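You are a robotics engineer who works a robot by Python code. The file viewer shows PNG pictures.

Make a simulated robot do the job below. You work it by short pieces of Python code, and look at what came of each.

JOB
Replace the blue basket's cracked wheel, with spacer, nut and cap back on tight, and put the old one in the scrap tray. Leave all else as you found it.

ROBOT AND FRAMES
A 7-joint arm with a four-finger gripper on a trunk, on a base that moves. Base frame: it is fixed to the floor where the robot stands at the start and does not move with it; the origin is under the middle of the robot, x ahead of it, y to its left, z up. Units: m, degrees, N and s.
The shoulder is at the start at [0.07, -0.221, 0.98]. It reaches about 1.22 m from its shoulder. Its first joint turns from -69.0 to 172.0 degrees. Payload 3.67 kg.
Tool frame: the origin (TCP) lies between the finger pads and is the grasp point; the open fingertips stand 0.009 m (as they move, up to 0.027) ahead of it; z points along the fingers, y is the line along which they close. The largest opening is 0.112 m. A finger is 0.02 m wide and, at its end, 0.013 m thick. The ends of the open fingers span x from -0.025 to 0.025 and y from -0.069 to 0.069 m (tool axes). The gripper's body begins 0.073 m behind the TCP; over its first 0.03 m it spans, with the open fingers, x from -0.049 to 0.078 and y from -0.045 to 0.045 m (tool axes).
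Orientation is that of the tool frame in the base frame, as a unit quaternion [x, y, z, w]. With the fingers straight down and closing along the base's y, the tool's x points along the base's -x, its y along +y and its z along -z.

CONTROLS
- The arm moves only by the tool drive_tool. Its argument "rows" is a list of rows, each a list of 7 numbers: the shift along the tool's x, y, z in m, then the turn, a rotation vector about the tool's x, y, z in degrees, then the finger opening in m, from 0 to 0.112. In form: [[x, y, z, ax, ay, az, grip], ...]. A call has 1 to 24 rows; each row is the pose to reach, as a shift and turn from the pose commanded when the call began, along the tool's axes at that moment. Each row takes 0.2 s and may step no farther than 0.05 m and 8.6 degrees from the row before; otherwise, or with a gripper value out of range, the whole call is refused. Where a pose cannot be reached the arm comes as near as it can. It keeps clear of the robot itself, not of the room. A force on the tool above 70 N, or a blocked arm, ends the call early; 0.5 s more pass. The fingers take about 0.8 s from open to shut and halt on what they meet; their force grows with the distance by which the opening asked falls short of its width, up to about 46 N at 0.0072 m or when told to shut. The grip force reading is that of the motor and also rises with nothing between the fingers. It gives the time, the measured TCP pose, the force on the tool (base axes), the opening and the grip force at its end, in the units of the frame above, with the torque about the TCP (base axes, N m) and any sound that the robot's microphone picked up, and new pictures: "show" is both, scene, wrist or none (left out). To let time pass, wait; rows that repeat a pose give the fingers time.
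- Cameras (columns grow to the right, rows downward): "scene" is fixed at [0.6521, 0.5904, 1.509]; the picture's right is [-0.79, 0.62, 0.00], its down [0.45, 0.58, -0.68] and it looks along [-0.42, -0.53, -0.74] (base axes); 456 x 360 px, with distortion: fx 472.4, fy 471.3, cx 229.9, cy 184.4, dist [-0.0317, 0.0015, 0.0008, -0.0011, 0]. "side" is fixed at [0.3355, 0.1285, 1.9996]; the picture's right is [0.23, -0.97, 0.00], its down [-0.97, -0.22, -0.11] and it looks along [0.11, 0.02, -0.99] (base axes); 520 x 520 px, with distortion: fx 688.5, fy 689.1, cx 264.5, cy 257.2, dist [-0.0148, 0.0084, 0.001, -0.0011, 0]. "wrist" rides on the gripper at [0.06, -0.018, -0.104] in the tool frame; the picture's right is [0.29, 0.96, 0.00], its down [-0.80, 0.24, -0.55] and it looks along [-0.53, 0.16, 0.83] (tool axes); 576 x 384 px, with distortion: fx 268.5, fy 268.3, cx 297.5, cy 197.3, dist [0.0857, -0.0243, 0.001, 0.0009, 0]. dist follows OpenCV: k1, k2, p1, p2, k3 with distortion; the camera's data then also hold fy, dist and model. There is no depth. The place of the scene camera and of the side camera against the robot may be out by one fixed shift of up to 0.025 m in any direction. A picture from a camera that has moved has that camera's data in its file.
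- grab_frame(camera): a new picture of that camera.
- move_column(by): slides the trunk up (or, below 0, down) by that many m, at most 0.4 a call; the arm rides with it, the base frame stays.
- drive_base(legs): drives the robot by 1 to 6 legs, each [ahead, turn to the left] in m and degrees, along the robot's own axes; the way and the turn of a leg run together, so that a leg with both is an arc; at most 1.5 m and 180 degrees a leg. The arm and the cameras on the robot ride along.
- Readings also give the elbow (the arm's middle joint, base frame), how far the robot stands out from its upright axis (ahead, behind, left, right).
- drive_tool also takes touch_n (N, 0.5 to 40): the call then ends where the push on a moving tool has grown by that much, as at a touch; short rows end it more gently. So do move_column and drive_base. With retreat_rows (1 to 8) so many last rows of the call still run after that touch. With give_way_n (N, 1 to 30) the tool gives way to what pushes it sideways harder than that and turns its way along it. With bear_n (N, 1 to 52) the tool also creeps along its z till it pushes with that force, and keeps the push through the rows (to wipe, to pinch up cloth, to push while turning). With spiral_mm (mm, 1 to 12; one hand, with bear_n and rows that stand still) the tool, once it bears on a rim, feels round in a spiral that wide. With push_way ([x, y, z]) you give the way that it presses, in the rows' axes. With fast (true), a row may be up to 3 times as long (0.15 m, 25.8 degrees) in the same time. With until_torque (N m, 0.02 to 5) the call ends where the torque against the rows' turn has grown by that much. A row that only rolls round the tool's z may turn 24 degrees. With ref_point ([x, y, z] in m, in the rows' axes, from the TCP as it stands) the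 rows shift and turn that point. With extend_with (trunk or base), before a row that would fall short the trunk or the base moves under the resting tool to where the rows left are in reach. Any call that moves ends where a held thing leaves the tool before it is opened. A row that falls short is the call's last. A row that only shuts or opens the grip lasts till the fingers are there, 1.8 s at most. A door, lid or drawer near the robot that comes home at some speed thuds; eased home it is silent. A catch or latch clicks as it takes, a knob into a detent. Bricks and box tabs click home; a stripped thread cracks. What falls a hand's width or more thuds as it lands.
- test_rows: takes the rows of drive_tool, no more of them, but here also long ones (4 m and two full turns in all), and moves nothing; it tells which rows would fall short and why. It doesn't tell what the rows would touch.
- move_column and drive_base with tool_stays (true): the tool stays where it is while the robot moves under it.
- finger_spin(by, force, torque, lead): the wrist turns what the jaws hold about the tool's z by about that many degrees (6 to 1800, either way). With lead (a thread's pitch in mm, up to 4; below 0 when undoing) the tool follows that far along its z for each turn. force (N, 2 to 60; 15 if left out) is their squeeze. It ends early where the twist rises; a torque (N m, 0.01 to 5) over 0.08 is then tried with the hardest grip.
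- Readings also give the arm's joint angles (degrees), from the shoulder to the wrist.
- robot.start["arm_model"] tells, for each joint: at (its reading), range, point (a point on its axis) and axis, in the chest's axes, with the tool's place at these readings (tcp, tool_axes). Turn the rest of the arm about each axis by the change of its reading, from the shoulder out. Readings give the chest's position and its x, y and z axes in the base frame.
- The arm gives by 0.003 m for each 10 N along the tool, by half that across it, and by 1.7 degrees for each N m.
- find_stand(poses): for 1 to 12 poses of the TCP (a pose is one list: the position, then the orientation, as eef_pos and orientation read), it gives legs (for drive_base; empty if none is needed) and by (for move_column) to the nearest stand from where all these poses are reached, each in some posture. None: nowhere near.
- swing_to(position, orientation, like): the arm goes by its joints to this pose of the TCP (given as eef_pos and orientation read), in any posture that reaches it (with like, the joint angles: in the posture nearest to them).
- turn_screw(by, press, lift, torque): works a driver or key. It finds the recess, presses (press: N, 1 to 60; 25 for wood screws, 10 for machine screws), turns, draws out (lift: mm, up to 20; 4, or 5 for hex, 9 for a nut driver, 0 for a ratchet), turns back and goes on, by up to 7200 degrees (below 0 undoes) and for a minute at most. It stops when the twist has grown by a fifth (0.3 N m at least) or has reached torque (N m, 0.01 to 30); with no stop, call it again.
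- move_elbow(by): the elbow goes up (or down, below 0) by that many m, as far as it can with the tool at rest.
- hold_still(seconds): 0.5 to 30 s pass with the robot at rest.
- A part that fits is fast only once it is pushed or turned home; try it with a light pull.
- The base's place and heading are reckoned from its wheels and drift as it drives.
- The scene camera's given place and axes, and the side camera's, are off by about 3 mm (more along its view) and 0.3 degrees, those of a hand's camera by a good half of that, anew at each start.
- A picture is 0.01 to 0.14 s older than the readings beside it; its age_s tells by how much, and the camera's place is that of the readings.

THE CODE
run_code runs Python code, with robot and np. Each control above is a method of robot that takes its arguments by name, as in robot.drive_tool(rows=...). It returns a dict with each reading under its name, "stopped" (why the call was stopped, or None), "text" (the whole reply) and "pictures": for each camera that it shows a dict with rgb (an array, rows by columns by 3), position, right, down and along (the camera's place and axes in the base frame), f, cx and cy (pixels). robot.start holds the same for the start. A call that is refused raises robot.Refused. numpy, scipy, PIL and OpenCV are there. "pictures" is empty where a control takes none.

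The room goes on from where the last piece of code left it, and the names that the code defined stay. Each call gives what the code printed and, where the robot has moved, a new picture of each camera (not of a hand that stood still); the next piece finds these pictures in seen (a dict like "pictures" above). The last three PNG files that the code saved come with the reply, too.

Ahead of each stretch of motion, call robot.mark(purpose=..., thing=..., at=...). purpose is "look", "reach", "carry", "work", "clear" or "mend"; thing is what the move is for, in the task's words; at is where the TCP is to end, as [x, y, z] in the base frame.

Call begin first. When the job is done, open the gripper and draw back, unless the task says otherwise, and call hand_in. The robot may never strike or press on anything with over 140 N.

Request:
begin()

```text
The code runs in /workdir/runs/start0.
time_s: 0.0
eef_pos: [0.2371, 0.3715, 1.0931]
orientation: [0.0, 1.0, 0.001, 0.0]
ft_force: [-0.1, 0.6, 1.0]
ft_torque: [0.0, 0.05, 0.0]
opening: 0.1119
grasp_force: 0.0
joint angles: [123.7, -15.9, 111.2, 99.8, 123.6, 93.7, -57.0]
elbow: [0.4678, -0.0424, 1.2621]
trunk travel left (down, up): [-0.428, 0.412]
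robot x, y, heading: [-0.0012, -0.0034, -0.2]
stands out: [0.569, 0.28, 0.449, 0.304]
chest position: [-0.0005, -0.0, 0.9789]
chest axes: [[1.0, 0.0, -0.0001], [0.0, 1.0, 0.0], [0.0001, 0.0, 1.0]]
at 0 s; pictures: scene, wrist, side
```

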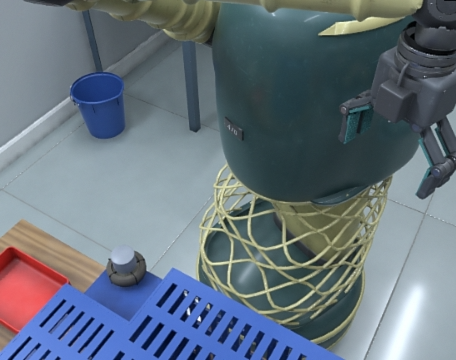

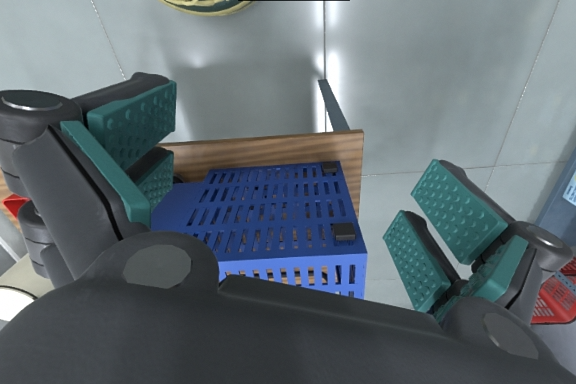

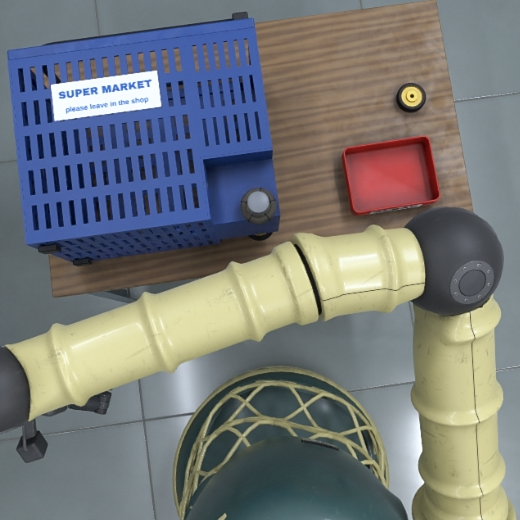

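```python
from PIL import Image
import cv2
s=robot.start
print(s.keys())
print(s['arm_model'])
for k,v in s['pictures'].items():
    print(k,{a:b for a,b in v.items() if a!='rgb'})
def up(img,box=None,sc=3,name='a.png'):
    im=Image.fromarray(np.asarray(img).astype(np.uint8))
    if box: im=im.crop(box)
    im=im.resize((int(im.width*sc),int(im.height*sc)),Image.BICUBIC); im.save(name)
up(s['pictures']['side']['rgb'],None,2.2,'a.png')
up(s['pictures']['scene']['rgb'],(0,200,240,360),5,'b.png')
up(s['pictures']['side']['rgb'],(200,60,460,260),5,'c.png')
```

```text
dict_keys(['stopped', 'text', 'time_s', 'eef_pos', 'orientation', 'ft_force', 'ft_torque', 'opening', 'grasp_force', 'joint angles', 'elbow', 'trunk travel left (down, up)', 'robot x, y, heading', 'stands out', 'chest position', 'chest axes', 'pictures', 'arm_model'])
{'at': [123.72, -15.86, 111.16, 99.77, 123.61, 93.74, -57.05], 'range': [[-66.0, 170.0], [-23.0, 147.0], [-147.0, 147.0], [2.0, 144.0], [-164.0, 164.0], [-115.0, 115.0], [-172.0, 172.0]], 'point': [[0.0699, -0.1362, 0.0001], [0.0699, -0.2215, 0.0001], [0.1947, -0.1789, 0.0834], [0.4708, -0.0466, 0.2836], [0.4138, 0.0974, 0.3139], [0.2369, 0.3709, 0.3354], [0.2369, 0.3709, 0.2804]], 'axis': [[0.0, -1.0, 0.0], [0.5552, 0.0, -0.8317], [0.8001, 0.2732, 0.5341], [-0.4357, -0.3473, 0.8304], [-0.5422, 0.8377, 0.0659], [-0.8395, -0.5433, -0.0011], [0.0006, 0.0011, -1.0]], 'slides': [False, False, False, False, False, False, False], 'tcp': [0.237, 0.3711, 0.1139], 'tool_axes': [[-1.0, 0.0007, -0.0006], [0.0007, 1.0, 0.0011], [0.0006, 0.0011, -1.0]]}
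scene {'position': array([0.6521, 0.5904, 1.509 ]), 'right': array([-0.7881,  0.6156,  0.    ]), 'down': array([ 0.4527,  0.5795, -0.6777]), 'along': array([-0.4172, -0.5341, -0.7353]), 'f': 472.4, 'cx': 229.9, 'cy': 184.4, 'fy': 471.3, 'dist': array([-0.0317,  0.0015,  0.0008, -0.0011,  0.    ]), 'model': 'radial', 'age_s': 0.052}
wrist {'position': array([0.1772, 0.3521, 1.1967]), 'right': array([-2.867e-01,  9.580e-01,  5.000e-04]), 'down': array([0.7971, 0.2383, 0.5549]), 'along': array([ 0.5315,  0.1595, -0.8319]), 'f': 268.5, 'cx': 297.5, 'cy': 197.3, 'fy': 268.3, 'dist': array([ 0.0857, -0.0243,  0.001 ,  0.0009,  0.    ]), 'model': 'radial', 'age_s': 0.034}
side {'position': array([0.3355, 0.1285, 1.9996]), 'right': array([ 0.2254, -0.9743,  0.    ]), 'down': array([-0.9683, -0.224 , -0.1105]), 'along': array([ 0.1076,  0.0249, -0.9939]), 'f': 688.5, 'cx': 264.5, 'cy': 257.2, 'fy': 689.1, 'dist': array([-0.0148,  0.0084,  0.001 , -0.0011,  0.    ]), 'model': 'radial', 'age_s': 0.031}
at 0 s; pictures: a.png, b.png, c.png
```

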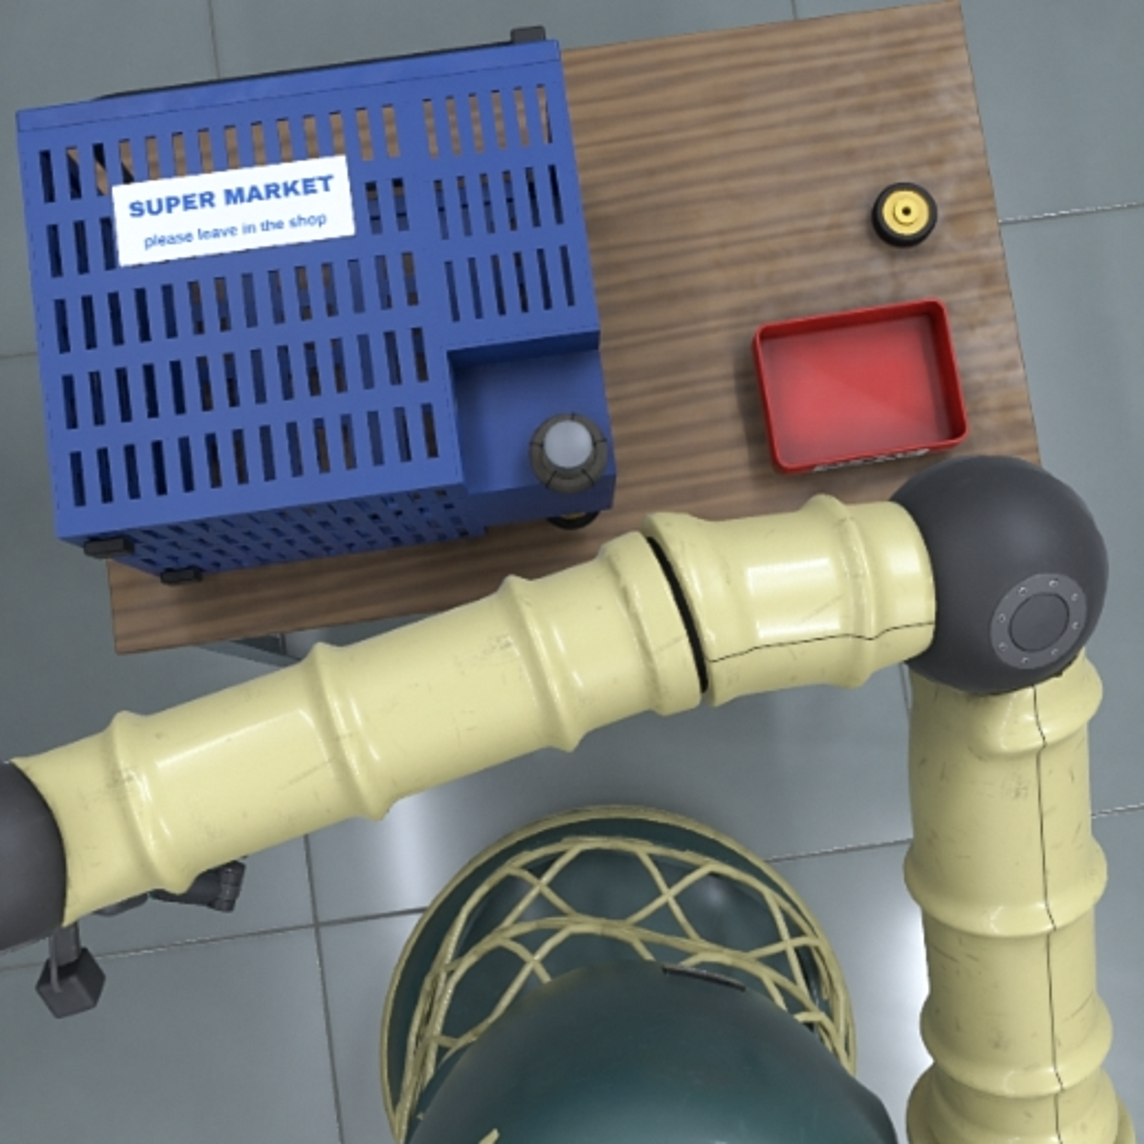

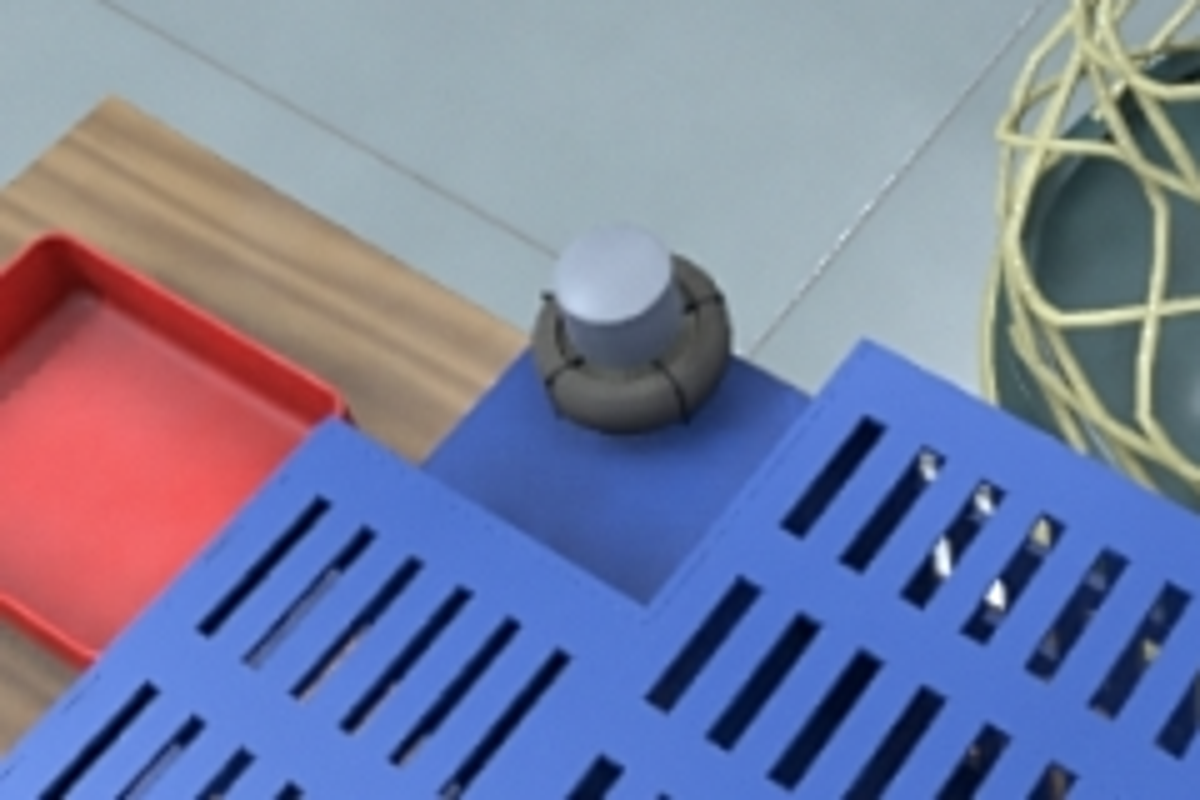

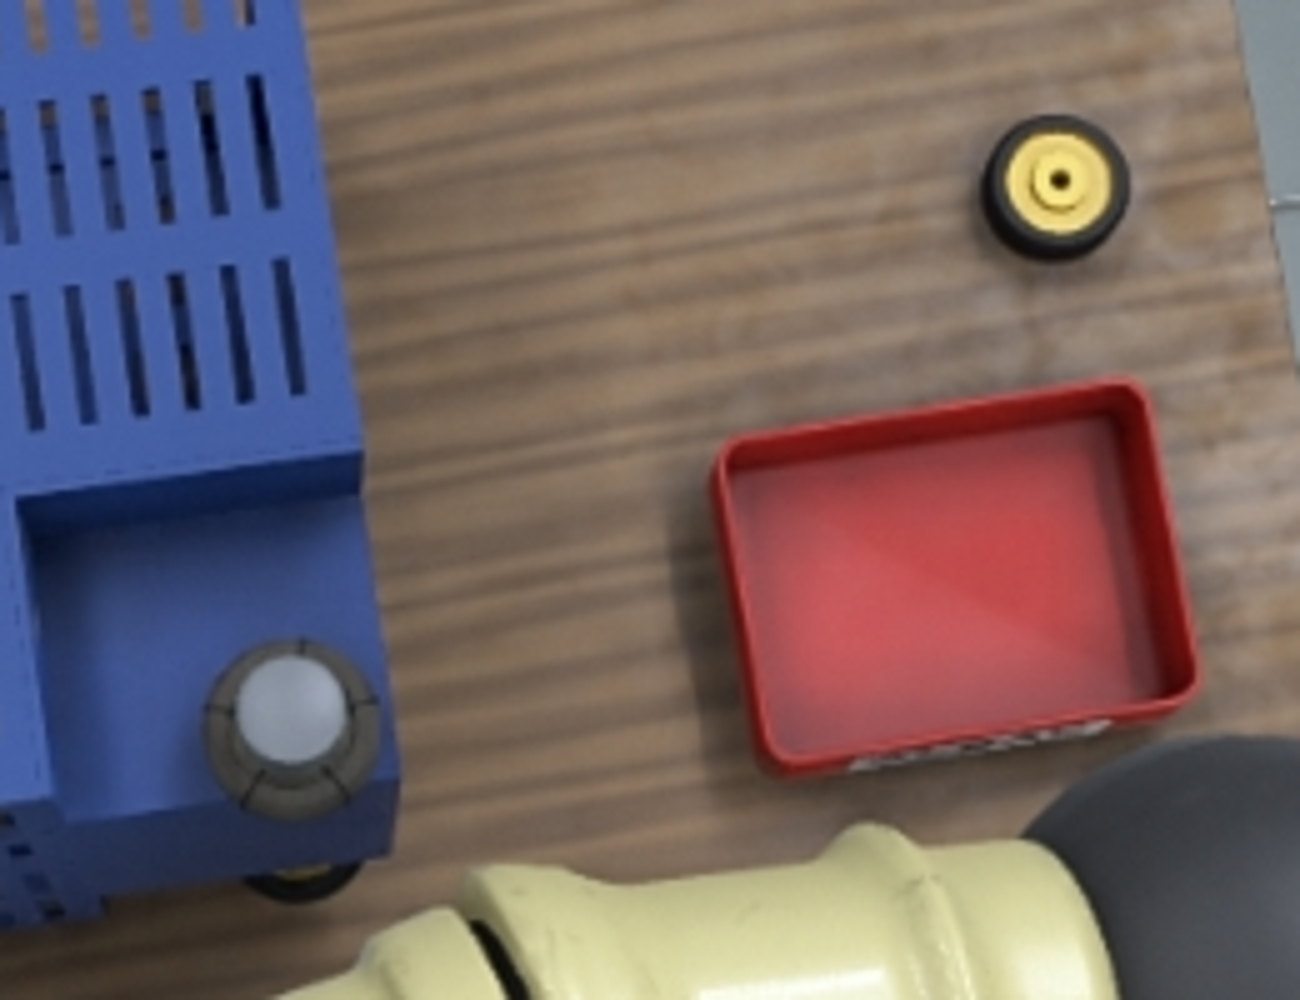

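```python
from scipy.spatial.transform import Rotation as Rot
def KD(c):
    return np.array([[c['f'],0,c['cx']],[0,c.get('fy',c['f']),c['cy']],[0,0,1.]]), np.array(c.get('dist',np.zeros(5)),float)
def RM(c):
    return np.array([c['right'],c['down'],c['along']],float)
def ray(c,u,v):
    K,D=KD(c)
    p=cv2.undistortPointsIter(np.array([[[u,v]]],float),K,D,None,None,(3,50,1e-9))[0,0]
    d=RM(c).T@np.array([p[0],p[1],1.]); return np.array(c['position'],float), d/np.linalg.norm(d)
def onz(c,u,v,z):
    o,d=ray(c,u,v); return o+d*(z-o[2])/d[2]
def proj(c,P):
    K,D=KD(c); P=np.atleast_2d(P).astype(float)
    X=(P-np.array(c['position']))@RM(c).T
    return cv2.projectPoints(X,np.zeros(3),np.zeros(3),K,D)[0][:,0]
def tri(*obs):
    A=np.zeros((3,3));b=np.zeros(3);rs=[]
    for c,u,v in obs:
        o,d=ray(c,u,v);M=np.eye(3)-np.outer(d,d);A+=M;b+=M@o;rs.append((o,M))
    P=np.linalg.solve(A,b)
    return P,[round(float(np.linalg.norm(M@(P-o))),4) for o,M in rs]
np.set_printoptions(precision=4,suppress=True)
P0=s['pictures']; sc,sd,wr=P0['scene'],P0['side'],P0['wrist']
def B(u,v): return (sc,u/5-.5,200+v/5-.5)
def C(u,v): return (sd,200+u/5-.5,60+v/5-.5)
def A_(u,v): return (sd,u/2.2-.5,v/2.2-.5)
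print('cap top',tri(B(614,274),C(292,709)))
print('recess inner corner top',tri(B(648,607),C(18,497)))
print('recess right corner top',tri(B(333,418),C(362,451)))
print('recess near corner top',tri(B(864,339),C(50,800)))
print('tray corner near right',tri(B(50,236),C(1190,700)))
print('tray corner near left',tri(B(343,405),C(775,765)))
print('wheel crack',tri(B(722,298),C(242,806)), tri(B(688,400),C(205,712)))
def avg(cam,n=8):
    fr=[robot.grab_frame(camera=cam) for _ in range(n)]
    f0=fr[0]['pictures'][cam] if 'pictures' in fr[0] else fr[0]
    c=dict(f0); c['rgb']=np.mean([ (f['pictures'][cam] if 'pictures' in f else f)['rgb'].astype(float) for f in fr],0)
    return c
sdA=avg('side'); scA=avg('scene'); wrA=avg('wrist')
up(sdA['rgb'],(380,70,440,130),14,'a.png')
up(scA['rgb'],(95,235,160,300),14,'b.png')
up(wrA['rgb'],None,2,'c.png')
```

```text
cap top (array([0.5348, 0.1852, 0.9333]), [0.0001, 0.0001])
recess inner corner top (array([0.5805, 0.2849, 0.9368]), [0.0003, 0.0003])
recess right corner top (array([0.6204, 0.182 , 0.9365]), [0.0006, 0.0006])
recess near corner top (array([0.4897, 0.2516, 0.9372]), [0.001, 0.001])
tray corner near right (array([ 0.6621, -0.1384,  0.701 ]), [0.0027, 0.0027])
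tray corner near left (array([0.6006, 0.0118, 0.7012]), [0.0021, 0.0021])
wheel crack (array([0.5066, 0.1945, 0.906 ]), [0.0014, 0.0014]) (array([0.5333, 0.2145, 0.9   ]), [0.0004, 0.0004])
at 0 s; pictures: a.png, b.png, c.png
```

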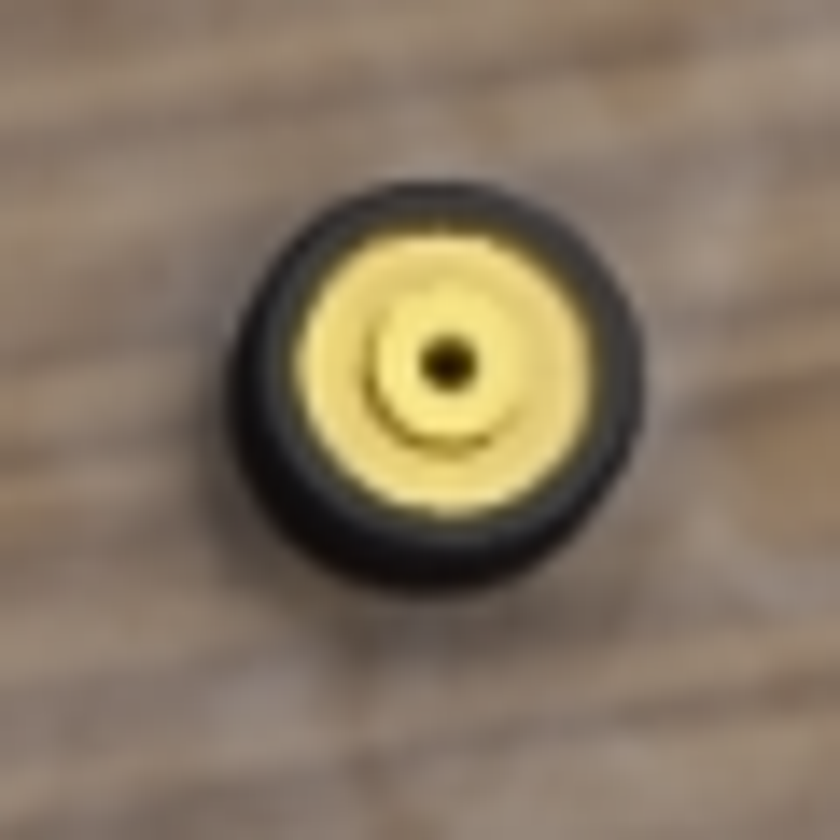

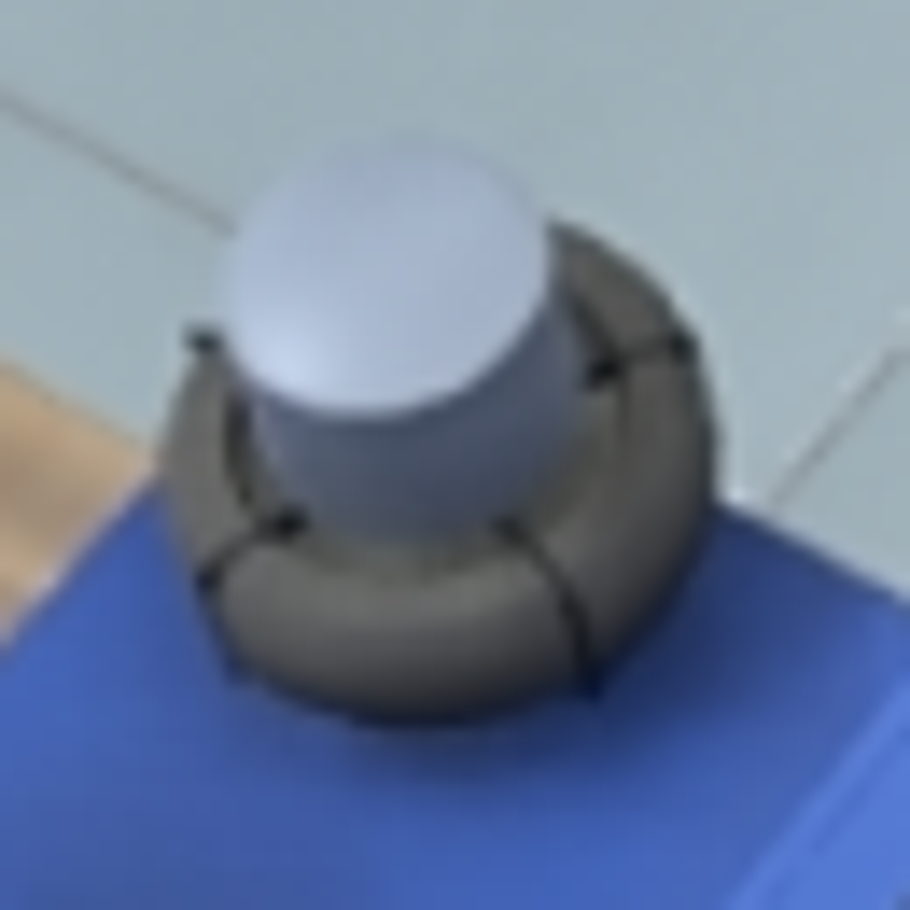

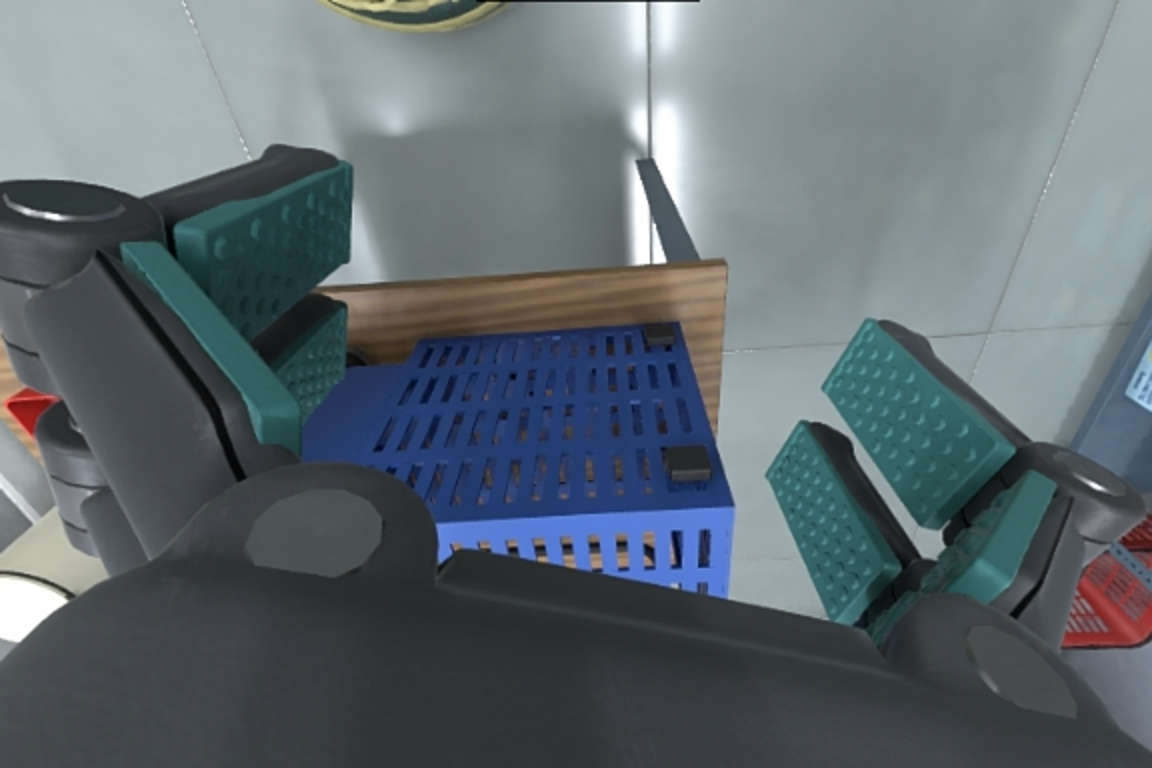

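```python
def W(u,v): return (wr,u/2-.5,v/2-.5)
# table height from edge planes
o,d=ray(*B(113,96))
for e in [((960,2),(1040,460)),((116,654),(640,531))]:
    o1,d1=ray(*A_(*e[0]));_,d2=ray(*A_(*e[1]));n=np.cross(d1,d2)
    t=(o1-o)@n/(d@n);print('table corner',o+t*d)
print('table corner L',tri(W(726,262),A_(116,654)))
print('basket corner',tri(W(733,506),A_(56,537)))
print('basket corner side only',onz(*A_(56,537),0.937))
for z in (0.66,0.67,0.68): print(z,onz(*A_(116,654),z),onz(*W(726,264),z))
for z in (0.92,0.93,0.94,0.95): print(z,onz(*A_(56,537),z),onz(*W(733,506),z))
print('new wheel',onz(sd,380+447/14-.5,70+364/14-.5,0.70))
for p in [(960,2),(1040,460),(565,48),(116,654)]: print(onz(*A_(*p),0.67))
for p in [(18,112),(557,40),(598,345),(56,537)]: print(onz(*A_(*p),0.937))
# sizes
print('cap dia',np.linalg.norm(onz(*C(237,709),.933)-onz(*C(347,709),.933)))
print('old wheel dia',np.linalg.norm(onz(*C(205,730),.9)-onz(*C(380,730),.9)))
print('new wheel dia',np.linalg.norm(onz(*C(983,188),.69)-onz(*C(1130,188),.69)))
def pose(r): return np.array(r['eef_pos']),Rot.from_quat(r['orientation'])
p,R=pose(s)
pts=[p+R.apply([x,y,0.009]) for x in(-.025,-.005,.005,.025) for y in (-.056,.056)]
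im=cv2.resize(scA['rgb'][60:230,320:456].astype(np.uint8),None,fx=6,fy=6,interpolation=cv2.INTER_CUBIC)
for q in proj(sc,pts): cv2.circle(im,(int((q[0]+.5-320)*6),int((q[1]+.5-60)*6)),3,(255,0,0),-1)
Image.fromarray(im).save('a.png')
im=cv2.resize(wrA['rgb'].astype(np.uint8),None,fx=2,fy=2,interpolation=cv2.INTER_CUBIC)
for q in proj(wr,pts+[p]): cv2.circle(im,(int((q[0]+.5)*2),int((q[1]+.5)*2)),3,(255,0,0),-1)
Image.fromarray(im).save('b.png')
```

```text
table corner [ 0.6132 -0.2377  0.6583]
table corner [ 0.6192 -0.1099  0.7895]
table corner L (array([0.3134, 0.5278, 0.7006]), [0.0062, 0.0062])
basket corner (array([0.3882, 0.5115, 0.9527]), [0.0059, 0.0059])
basket corner side only [0.3874 0.5234 0.937 ]
0.66 [0.3121 0.547  0.66  ] [0.3266 0.536  0.66  ]
0.67 [0.3123 0.5439 0.67  ] [0.3238 0.5326 0.67  ]
0.68 [0.3125 0.5408 0.68  ] [0.321  0.5291 0.68  ]
0.92 [0.3882 0.5297 0.92  ] [0.4164 0.5253 0.92  ]
0.93 [0.3877 0.526  0.93  ] [0.4078 0.5191 0.93  ]
0.94 [0.3872 0.5223 0.94  ] [0.3991 0.5128 0.94  ]
0.95 [0.3867 0.5185 0.95  ] [0.3905 0.5066 0.95  ]
new wheel [ 0.8507 -0.0473  0.7   ]
[ 1.0703 -0.0598  0.67  ]
[ 0.6649 -0.2139  0.67  ]
[0.9437 0.286  0.67  ]
[0.3123 0.5439 0.67  ]
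[0.6839 0.6335 0.937 ]
[0.8262 0.2615 0.937 ]
[0.6091 0.1807 0.937 ]
[0.3874 0.5234 0.937 ]
cap dia 0.034611171571068876
old wheel dia 0.05672692794744081
new wheel dia 0.05802562122221767
at 0 s; pictures: a.png, b.png
```

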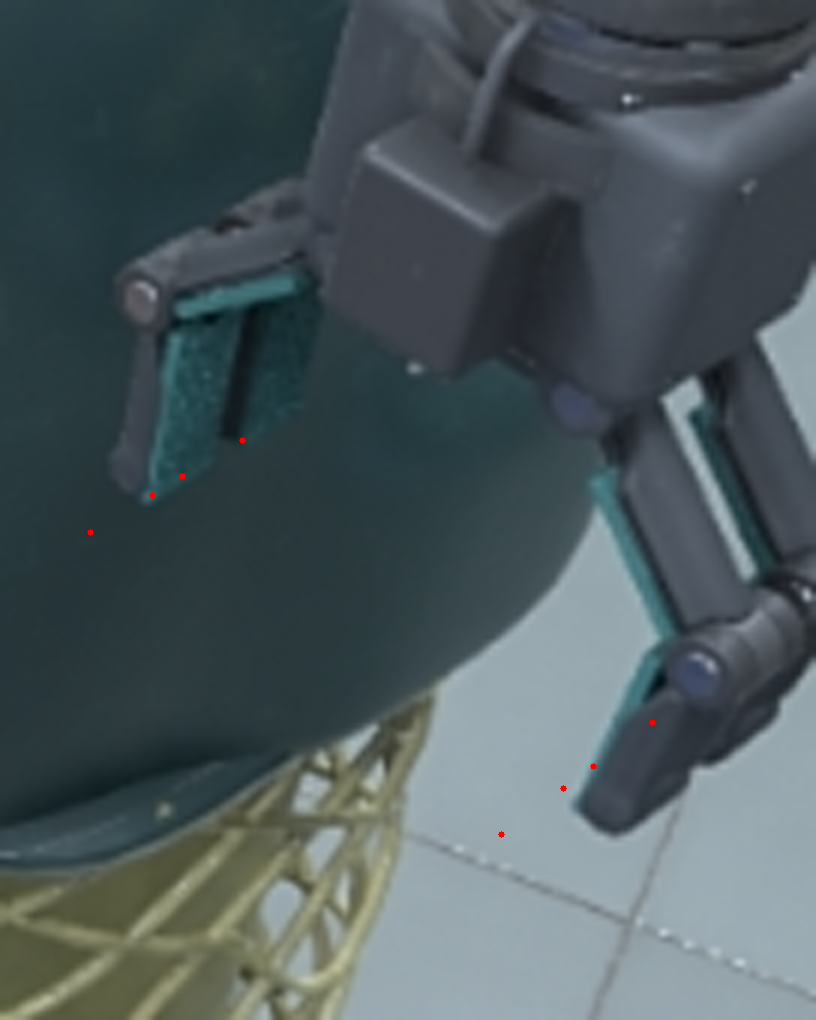

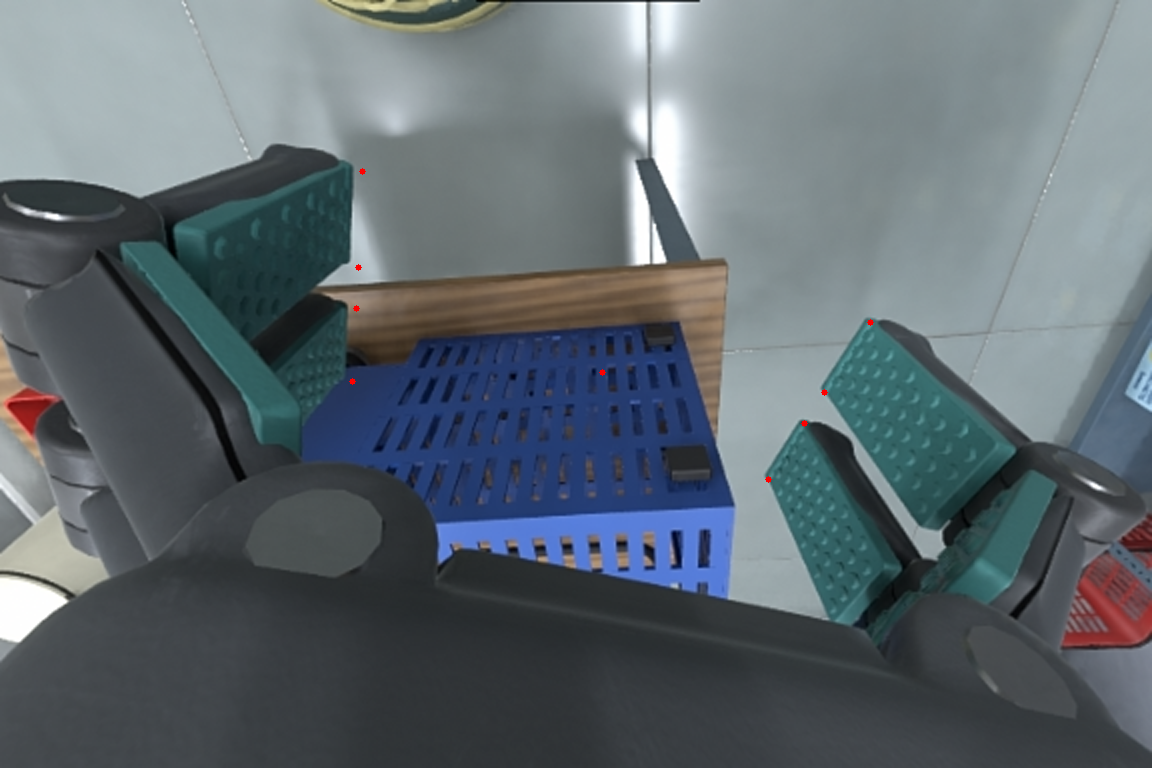

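```python
from scipy.optimize import least_squares
def shifted(c,sh):
    c=dict(c);c['position']=np.array(c['position'])+sh;return c
fp=[((-.025,-.056,.009),(152,499)),((.005,-.056,.009),(241,442)),((.025,-.056,.009),(302,408)),((-.025,.056,.009),(574,807))]
def res(sh):
    r=[]
    for t,q in fp:
        o,d=ray(shifted(sc,sh),320+q[0]/6-.5,60+q[1]/6-.5);X=p+R.apply(t)
        r+=list((np.eye(3)-np.outer(d,d))@(X-o)*.5)
    for w,a,z in [((726,264),(116,654),.66),((733,506),(56,537),.937)]:
        X=onz(*A_(*a),z)+sh;o,d=ray(*W(*w));r+=list((np.eye(3)-np.outer(d,d))@(X-o)*.6)
    return r
f=least_squares(res,np.zeros(3));SH=f.x;print(SH,np.array(f.fun))
cap0=np.array([0.5348,0.1852,0.9333])+SH;print(cap0)

last=s
def Rdown(yaw): return Rot.from_euler('z',yaw,degrees=True)*Rot.from_quat([0,1,0,0])
def yaw_of(R):
    y=R.apply([0,1,0]);return np.degrees(np.arctan2(-y[0],y[1]))
def rep(r):
    global last
    last=r
    p,R=pose(r)
    print('t',r['time_s'],'pos',p,'yaw %.1f'%yaw_of(R),'z',R.apply([0,0,1]),'F',r['ft_force'],'T',r['ft_torque'],'open',r['opening'],'gf',r['grasp_force'],'stop',r['stopped'])
    ex={k:v for k,v in r.items() if k not in s and k!='pictures'}
    if ex: print('   ',ex)
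    return r
def mkrows(way,yaw=None,g0=None,g1=None,step=0.04,rstep=8.,rad=0.04,gspan=(0,1),Rt=None,ease=True,nmin=1):
    """smooth rows from the measured pose through base-frame waypoints"""
    p,R=pose(last)
    if Rt is None: Rt=R if yaw is None else Rdown(yaw)
    W_=[p]+[np.array(w,float) for w in way]
    pts=[W_[0]]
    for i in range(1,len(W_)-1):
        a,b,c=W_[i-1],W_[i],W_[i+1]
        ra=min(rad,np.linalg.norm(b-a)/2);rc=min(rad,np.linalg.norm(c-b)/2)
        a1=b+(a-b)/np.linalg.norm(a-b)*ra;c1=b+(c-b)/np.linalg.norm(c-b)*rc
        for t in np.linspace(0,1,12): pts.append((1-t)**2*a1+2*t*(1-t)*b+t*t*c1)
    pts.append(W_[-1]);pts=np.array(pts)
    L=np.r_[0,np.cumsum(np.linalg.norm(np.diff(pts,axis=0),axis=1))]+np.arange(len(pts))*1e-12
    rv=(R.inv()*Rt).as_rotvec(degrees=True);ang=np.linalg.norm(rv)
    n=nmin
    while True:
        w=np.ones(n)
        if ease and n>=3: w[0]=w[-1]=.5
        if ease and n>=6: w[0]=w[-1]=.35;w[1]=w[-2]=.75
        w/=w.sum()
        if w.max()*L[-1]<=step and w.max()*ang<=rstep: break
        n+=1
    ss=np.cumsum(w);rows=[]
    for t in ss:
        X=np.array([np.interp(t*L[-1],L,pts[:,k]) for k in range(3)])
        u=np.clip((t-gspan[0])/(gspan[1]-gspan[0]),0,1)
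        g=g1 if g0 is None else (g0+(g1-g0)*u)
        rows.append([*map(float,R.inv().apply(X-p)),*map(float,rv*t),float(g)])
    return rows
def go(way,yaw=None,g=None,g0=None,kw={},**k):
    rows=mkrows(way,yaw,g0,g,**k)
    assert len(rows)<=24,len(rows)
    return rep(robot.drive_tool(rows=rows,**kw))
rows=mkrows([cap0+[0,0,.09]],0,None,.06)
print(len(rows),robot.test_rows(rows=rows)['text'])
q=Rdown(0).as_quat()
print(robot.find_stand(poses=[[*(cap0+[0,0,-.03]),*q],[*(cap0+[0,0,.1]),*q],[.87,-.05,.69,*q],[.72,-.04,.70,*q],[.72,.09,.68,*q],[.85,.1,.68,*q]]))
```

```text
[ 0.0154 -0.0058 -0.0045] [-0.0005  0.0009 -0.0002 -0.0005  0.0012 -0.0003 -0.0004  0.0009 -0.0002
 -0.0005 -0.      0.0005 -0.0004  0.002   0.0006 -0.0012  0.0005 -0.0007]
[0.5502 0.1794 0.9288]
12 every row is in reach
{'stopped': None, 'text': 'legs: [[0.075, 0.0]]\nby: 0.0', 'legs': [[0.075, 0.0]], 'by': 0.0, 'pictures': {}}
at 0 s; pictures: scene, wrist, side
```

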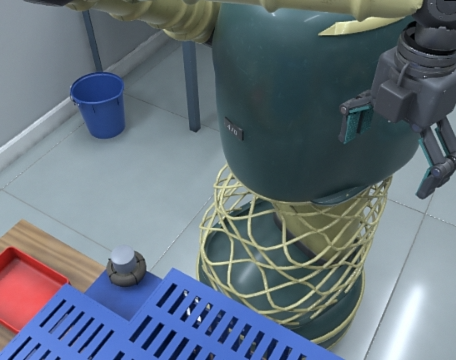

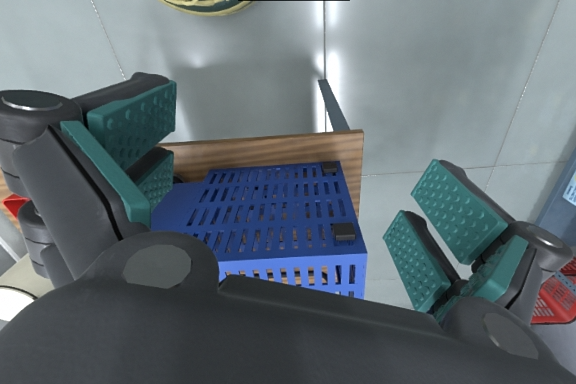

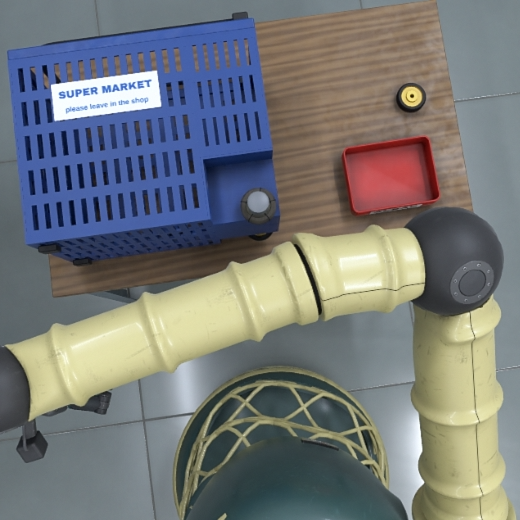

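```python
def test(way,yaw=0,g=.06):
    p,R=pose(last);rv=(R.inv()*Rdown(yaw)).as_rotvec(degrees=True)
    return robot.test_rows(rows=[[*map(float,R.inv().apply(np.array(w)-p)),*map(float,rv),g] for w in way])['text']
for t in [[.866,-.053,.69],[.72,-.04,.70],[.70,.09,.68],[.78,.09,.68],[.85,.1,.68]]:
    print(t,robot.find_stand(poses=[[*t,*q]])['text'].replace('\n',' '),'|',test([cap0+[0,0,.1],[t[0],t[1],1.0],t]))
for nm,pp,z in [('tray',(757,328),.701),('tray',(940,300),.701),('tray',(966,440),.701),('tray',(780,470),.701),('bk',(557,40),.937),('bk',(598,345),.937),('bk',(615,490),.88),('lab',(113,187),.937),('lab',(346,156),.937),('lab',(354,234),.937),('lab',(121,266),.937)]:
    print(nm,onz(*A_(*pp),z)+SH)
```

```text
[0.866, -0.053, 0.69] legs: [[0.075, 0.0]] by: 0.0 | every row is in reach
[0.72, -0.04, 0.7] legs: [] by: 0.0 | every row is in reach
[0.7, 0.09, 0.68] legs: [] by: 0.0 | every row is in reach
[0.78, 0.09, 0.68] legs: [] by: 0.0 | every row is in reach
[0.85, 0.1, 0.68] legs: [[0.075, 0.0]] by: 0.0 | every row is in reach
tray [0.7317 0.0538 0.6965]
tray [ 0.793  -0.0982  0.6965]
tray [ 0.6753 -0.1452  0.6965]
tray [0.6126 0.0075 0.6965]
bk [0.8416 0.2558 0.9325]
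bk [0.6244 0.175  0.9325]
bk [0.5338 0.1405 0.8755]
lab [0.6598 0.545  0.9325]
lab [0.7205 0.3855 0.9325]
lab [0.6648 0.3656 0.9325]
lab [0.6039 0.5239 0.9325]
at 0 s; pictures: scene, wrist, side
```

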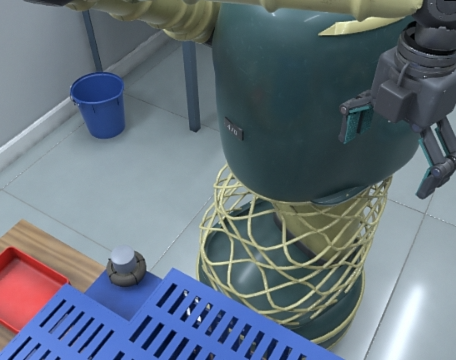

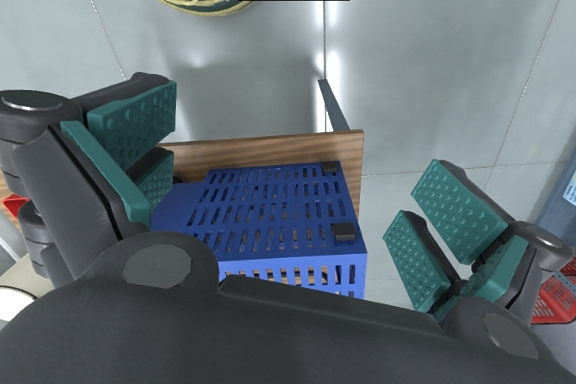

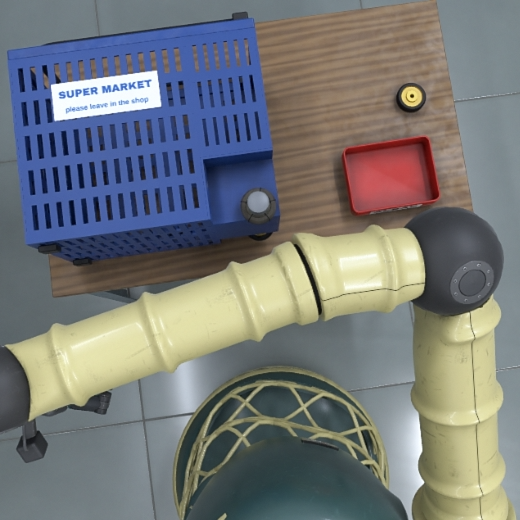

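```python
YAW=20
robot.mark(purpose='reach',thing='cap',at=[float(v) for v in cap0+[0,0,.008]])
r=go([cap0+[-.02,.01,.14],cap0+[0,0,.065]],YAW,g=.06,g0=.112,rad=.08)
print(r['text'])
w1=avg('wrist');sc1=avg('scene')
up(w1['rgb'],None,2,'a.png');up(sc1['rgb'],(0,120,240,360),4,'b.png')
```

```text
t 3.1 pos [0.5507 0.1778 0.9947] yaw 19.8 z [-0.0036 -0.0027 -1.    ] F [-0.4, 0.9, 0.0] T [0.03, -0.01, 0.04] open 0.0611 gf 0.2 stop None
    {"joints allow a turn about the tool's z of": [310.0, -70.0]}
time_s: 3.1
eef_pos: [0.5507, 0.1778, 0.9947]
orientation: [-0.172, 0.985, -0.001, -0.002]
ft_force: [-0.4, 0.9, 0.0]
ft_torque: [0.03, -0.01, 0.04]
opening: 0.0611
grasp_force: 0.2
joint angles: [109.4, 12.5, 97.0, 104.8, 111.5, 95.7, -105.2]
elbow: [0.5569, -0.2995, 1.1586]
joints allow a turn about the tool's z of: [310.0, -70.0]
trunk travel left (down, up): [-0.428, 0.412]
robot x, y, heading: [-0.0012, -0.0034, -0.2]
stands out: [0.646, 0.28, 0.3, 0.366]
chest position: [0.0006, 0.0004, 0.9801]
chest axes: [[1.0, -0.0001, -0.0001], [0.0001, 1.0, 0.0001], [0.0001, -0.0001, 1.0]]
at 3 s; pictures: scene, wrist, side, a.png, b.png
```

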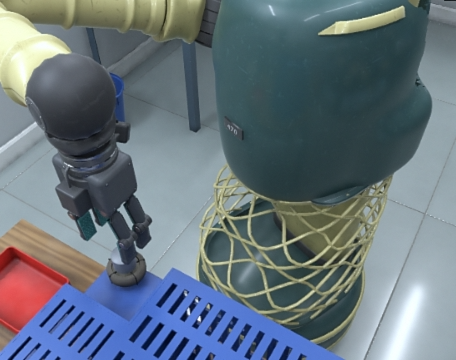

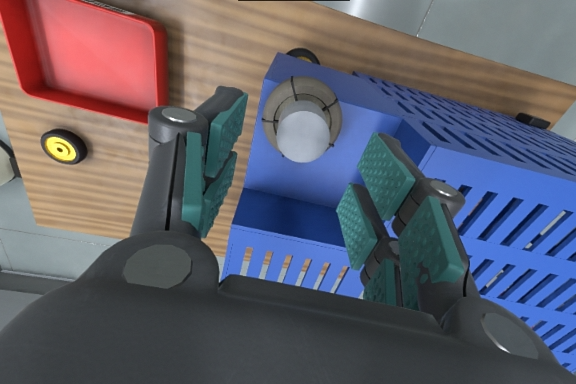

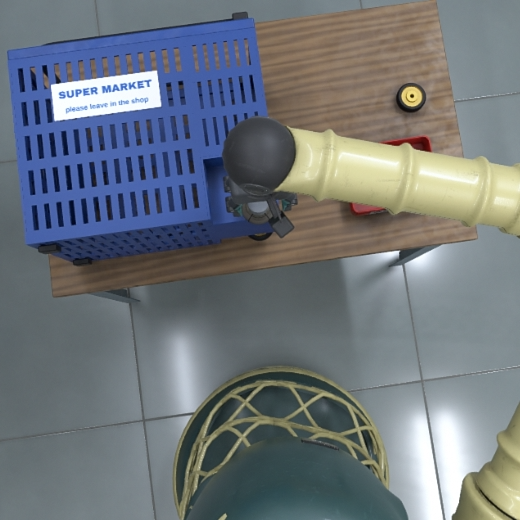

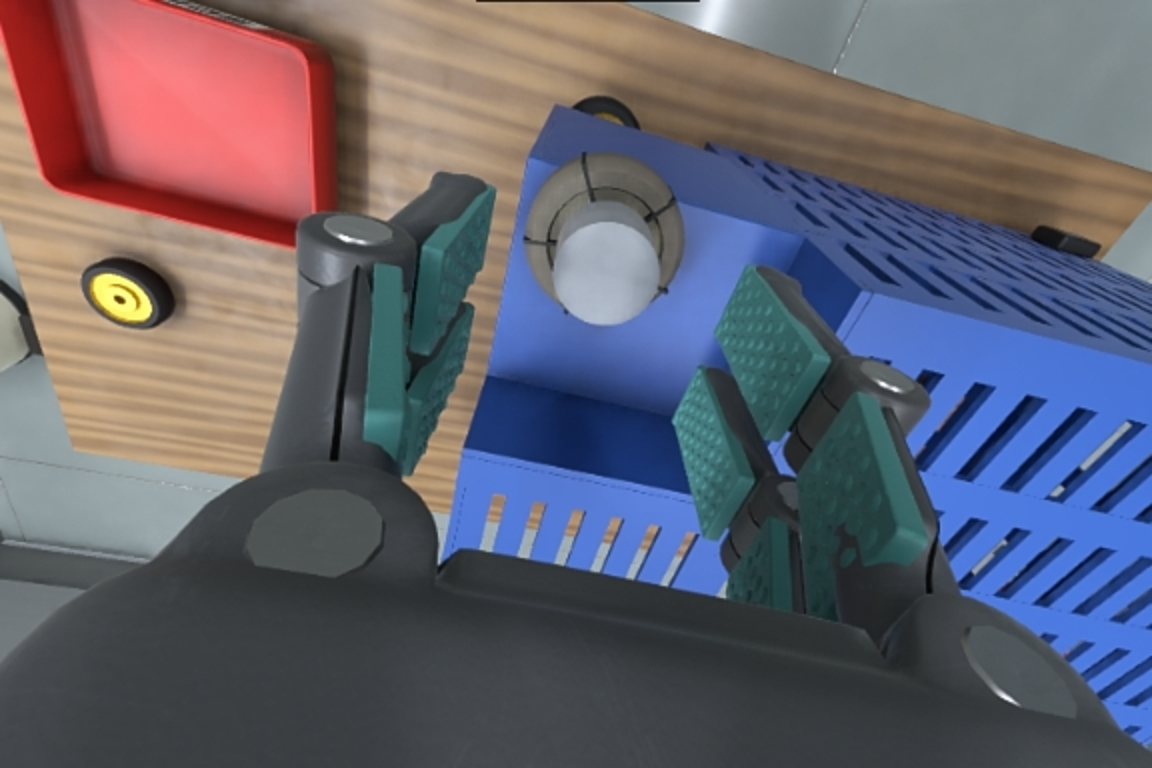

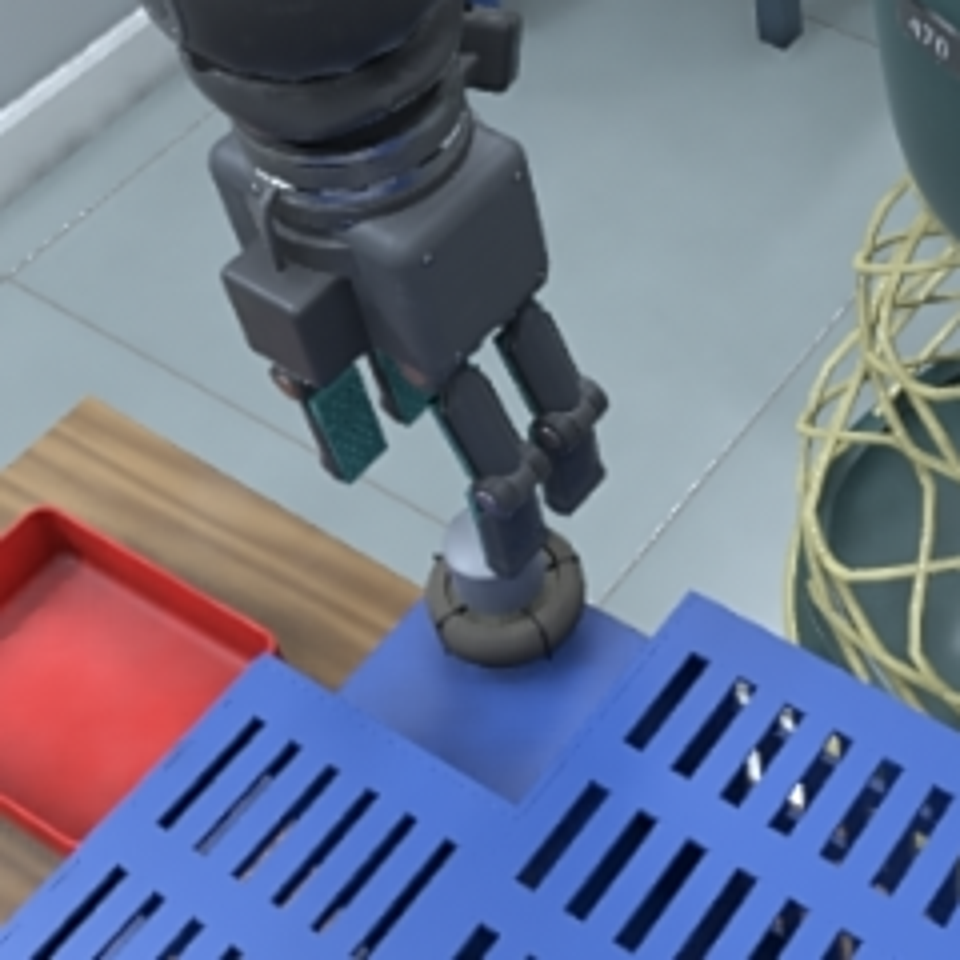

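```python
def circ(c,r,n=72):
    a=np.linspace(0,2*np.pi,n,endpoint=False);return np.c_[c[0]+r*np.cos(a),c[1]+r*np.sin(a),np.full(n,c[2])]
def view(c,box,scl,name,pts=(),gam=1.):
    x0,y0,x1,y1=box
    im=(255*(np.clip(c['rgb'][y0:y1,x0:x1],0,255)/255.)**gam).astype(np.uint8)
    im=cv2.resize(im,None,fx=scl,fy=scl,interpolation=cv2.INTER_CUBIC)
    cols=[(255,0,0),(0,255,0),(255,255,0),(255,0,255),(0,255,255)]
    for i,P in enumerate(pts):
        for q_ in proj(c,P): cv2.circle(im,(int(round((q_[0]+.5-x0)*scl-.5)),int(round((q_[1]+.5-y0)*scl-.5))),1 if len(np.atleast_2d(P))>12 else 3,cols[i%5],-1)
    Image.fromarray(im).save(name)
    return lambda u,v:(c,x0+(u+.5)/scl-.5,y0+(v+.5)/scl-.5)
r1=last;p1,R1=pose(r1)
print(tri((w1,606/2-.5,273/2-.5),(shifted(sc,SH),*B(614,274)[1:]),(shifted(sd,SH),*C(292,709)[1:])))
print(onz(w1,606/2-.5,273/2-.5,.9288))
print('corner',tri((w1,464/2-.5,449/2-.5),(shifted(sc,SH),*B(333,418)[1:]),(shifted(sd,SH),*C(362,451)[1:])))
print('corner',tri((w1,862/2-.5,290/2-.5),(shifted(sc,SH),*B(864,339)[1:]),(shifted(sd,SH),*C(50,800)[1:])))
print('newwheel',tri((w1,120/2-.5,299/2-.5),(shifted(sd,SH),380+447/14-.5,70+364/14-.5)))
print(R1.inv().apply(w1['position']-p1), R.inv().apply(wr['position']-p))
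V=view(w1,(250,65,360,175),9,'a.png',[circ(cap0,.0173),circ(cap0-[0,0,.025],.0173)])
V2=view(w1,(200,80,420,280),5,'b.png',[[p1+R1.apply([x,y,0.024]) for x in(-.025,-.005,.005,.025) for y in (-.0305,.0305)]])
```

```text
(array([0.5495, 0.1803, 0.9296]), [0.0018, 0.001, 0.001])
[0.5483 0.1817 0.9288]
corner (array([0.6356, 0.1777, 0.9346]), [0.0013, 0.0008, 0.0017])
corner (array([0.5046, 0.247 , 0.9358]), [0.0018, 0.0021, 0.0013])
newwheel (array([ 0.8722, -0.0553,  0.6797]), [0.0002, 0.0002])
[ 0.0614 -0.0173 -0.1032] [ 0.0599 -0.0192 -0.1036]
at 3 s; pictures: a.png, b.png
```

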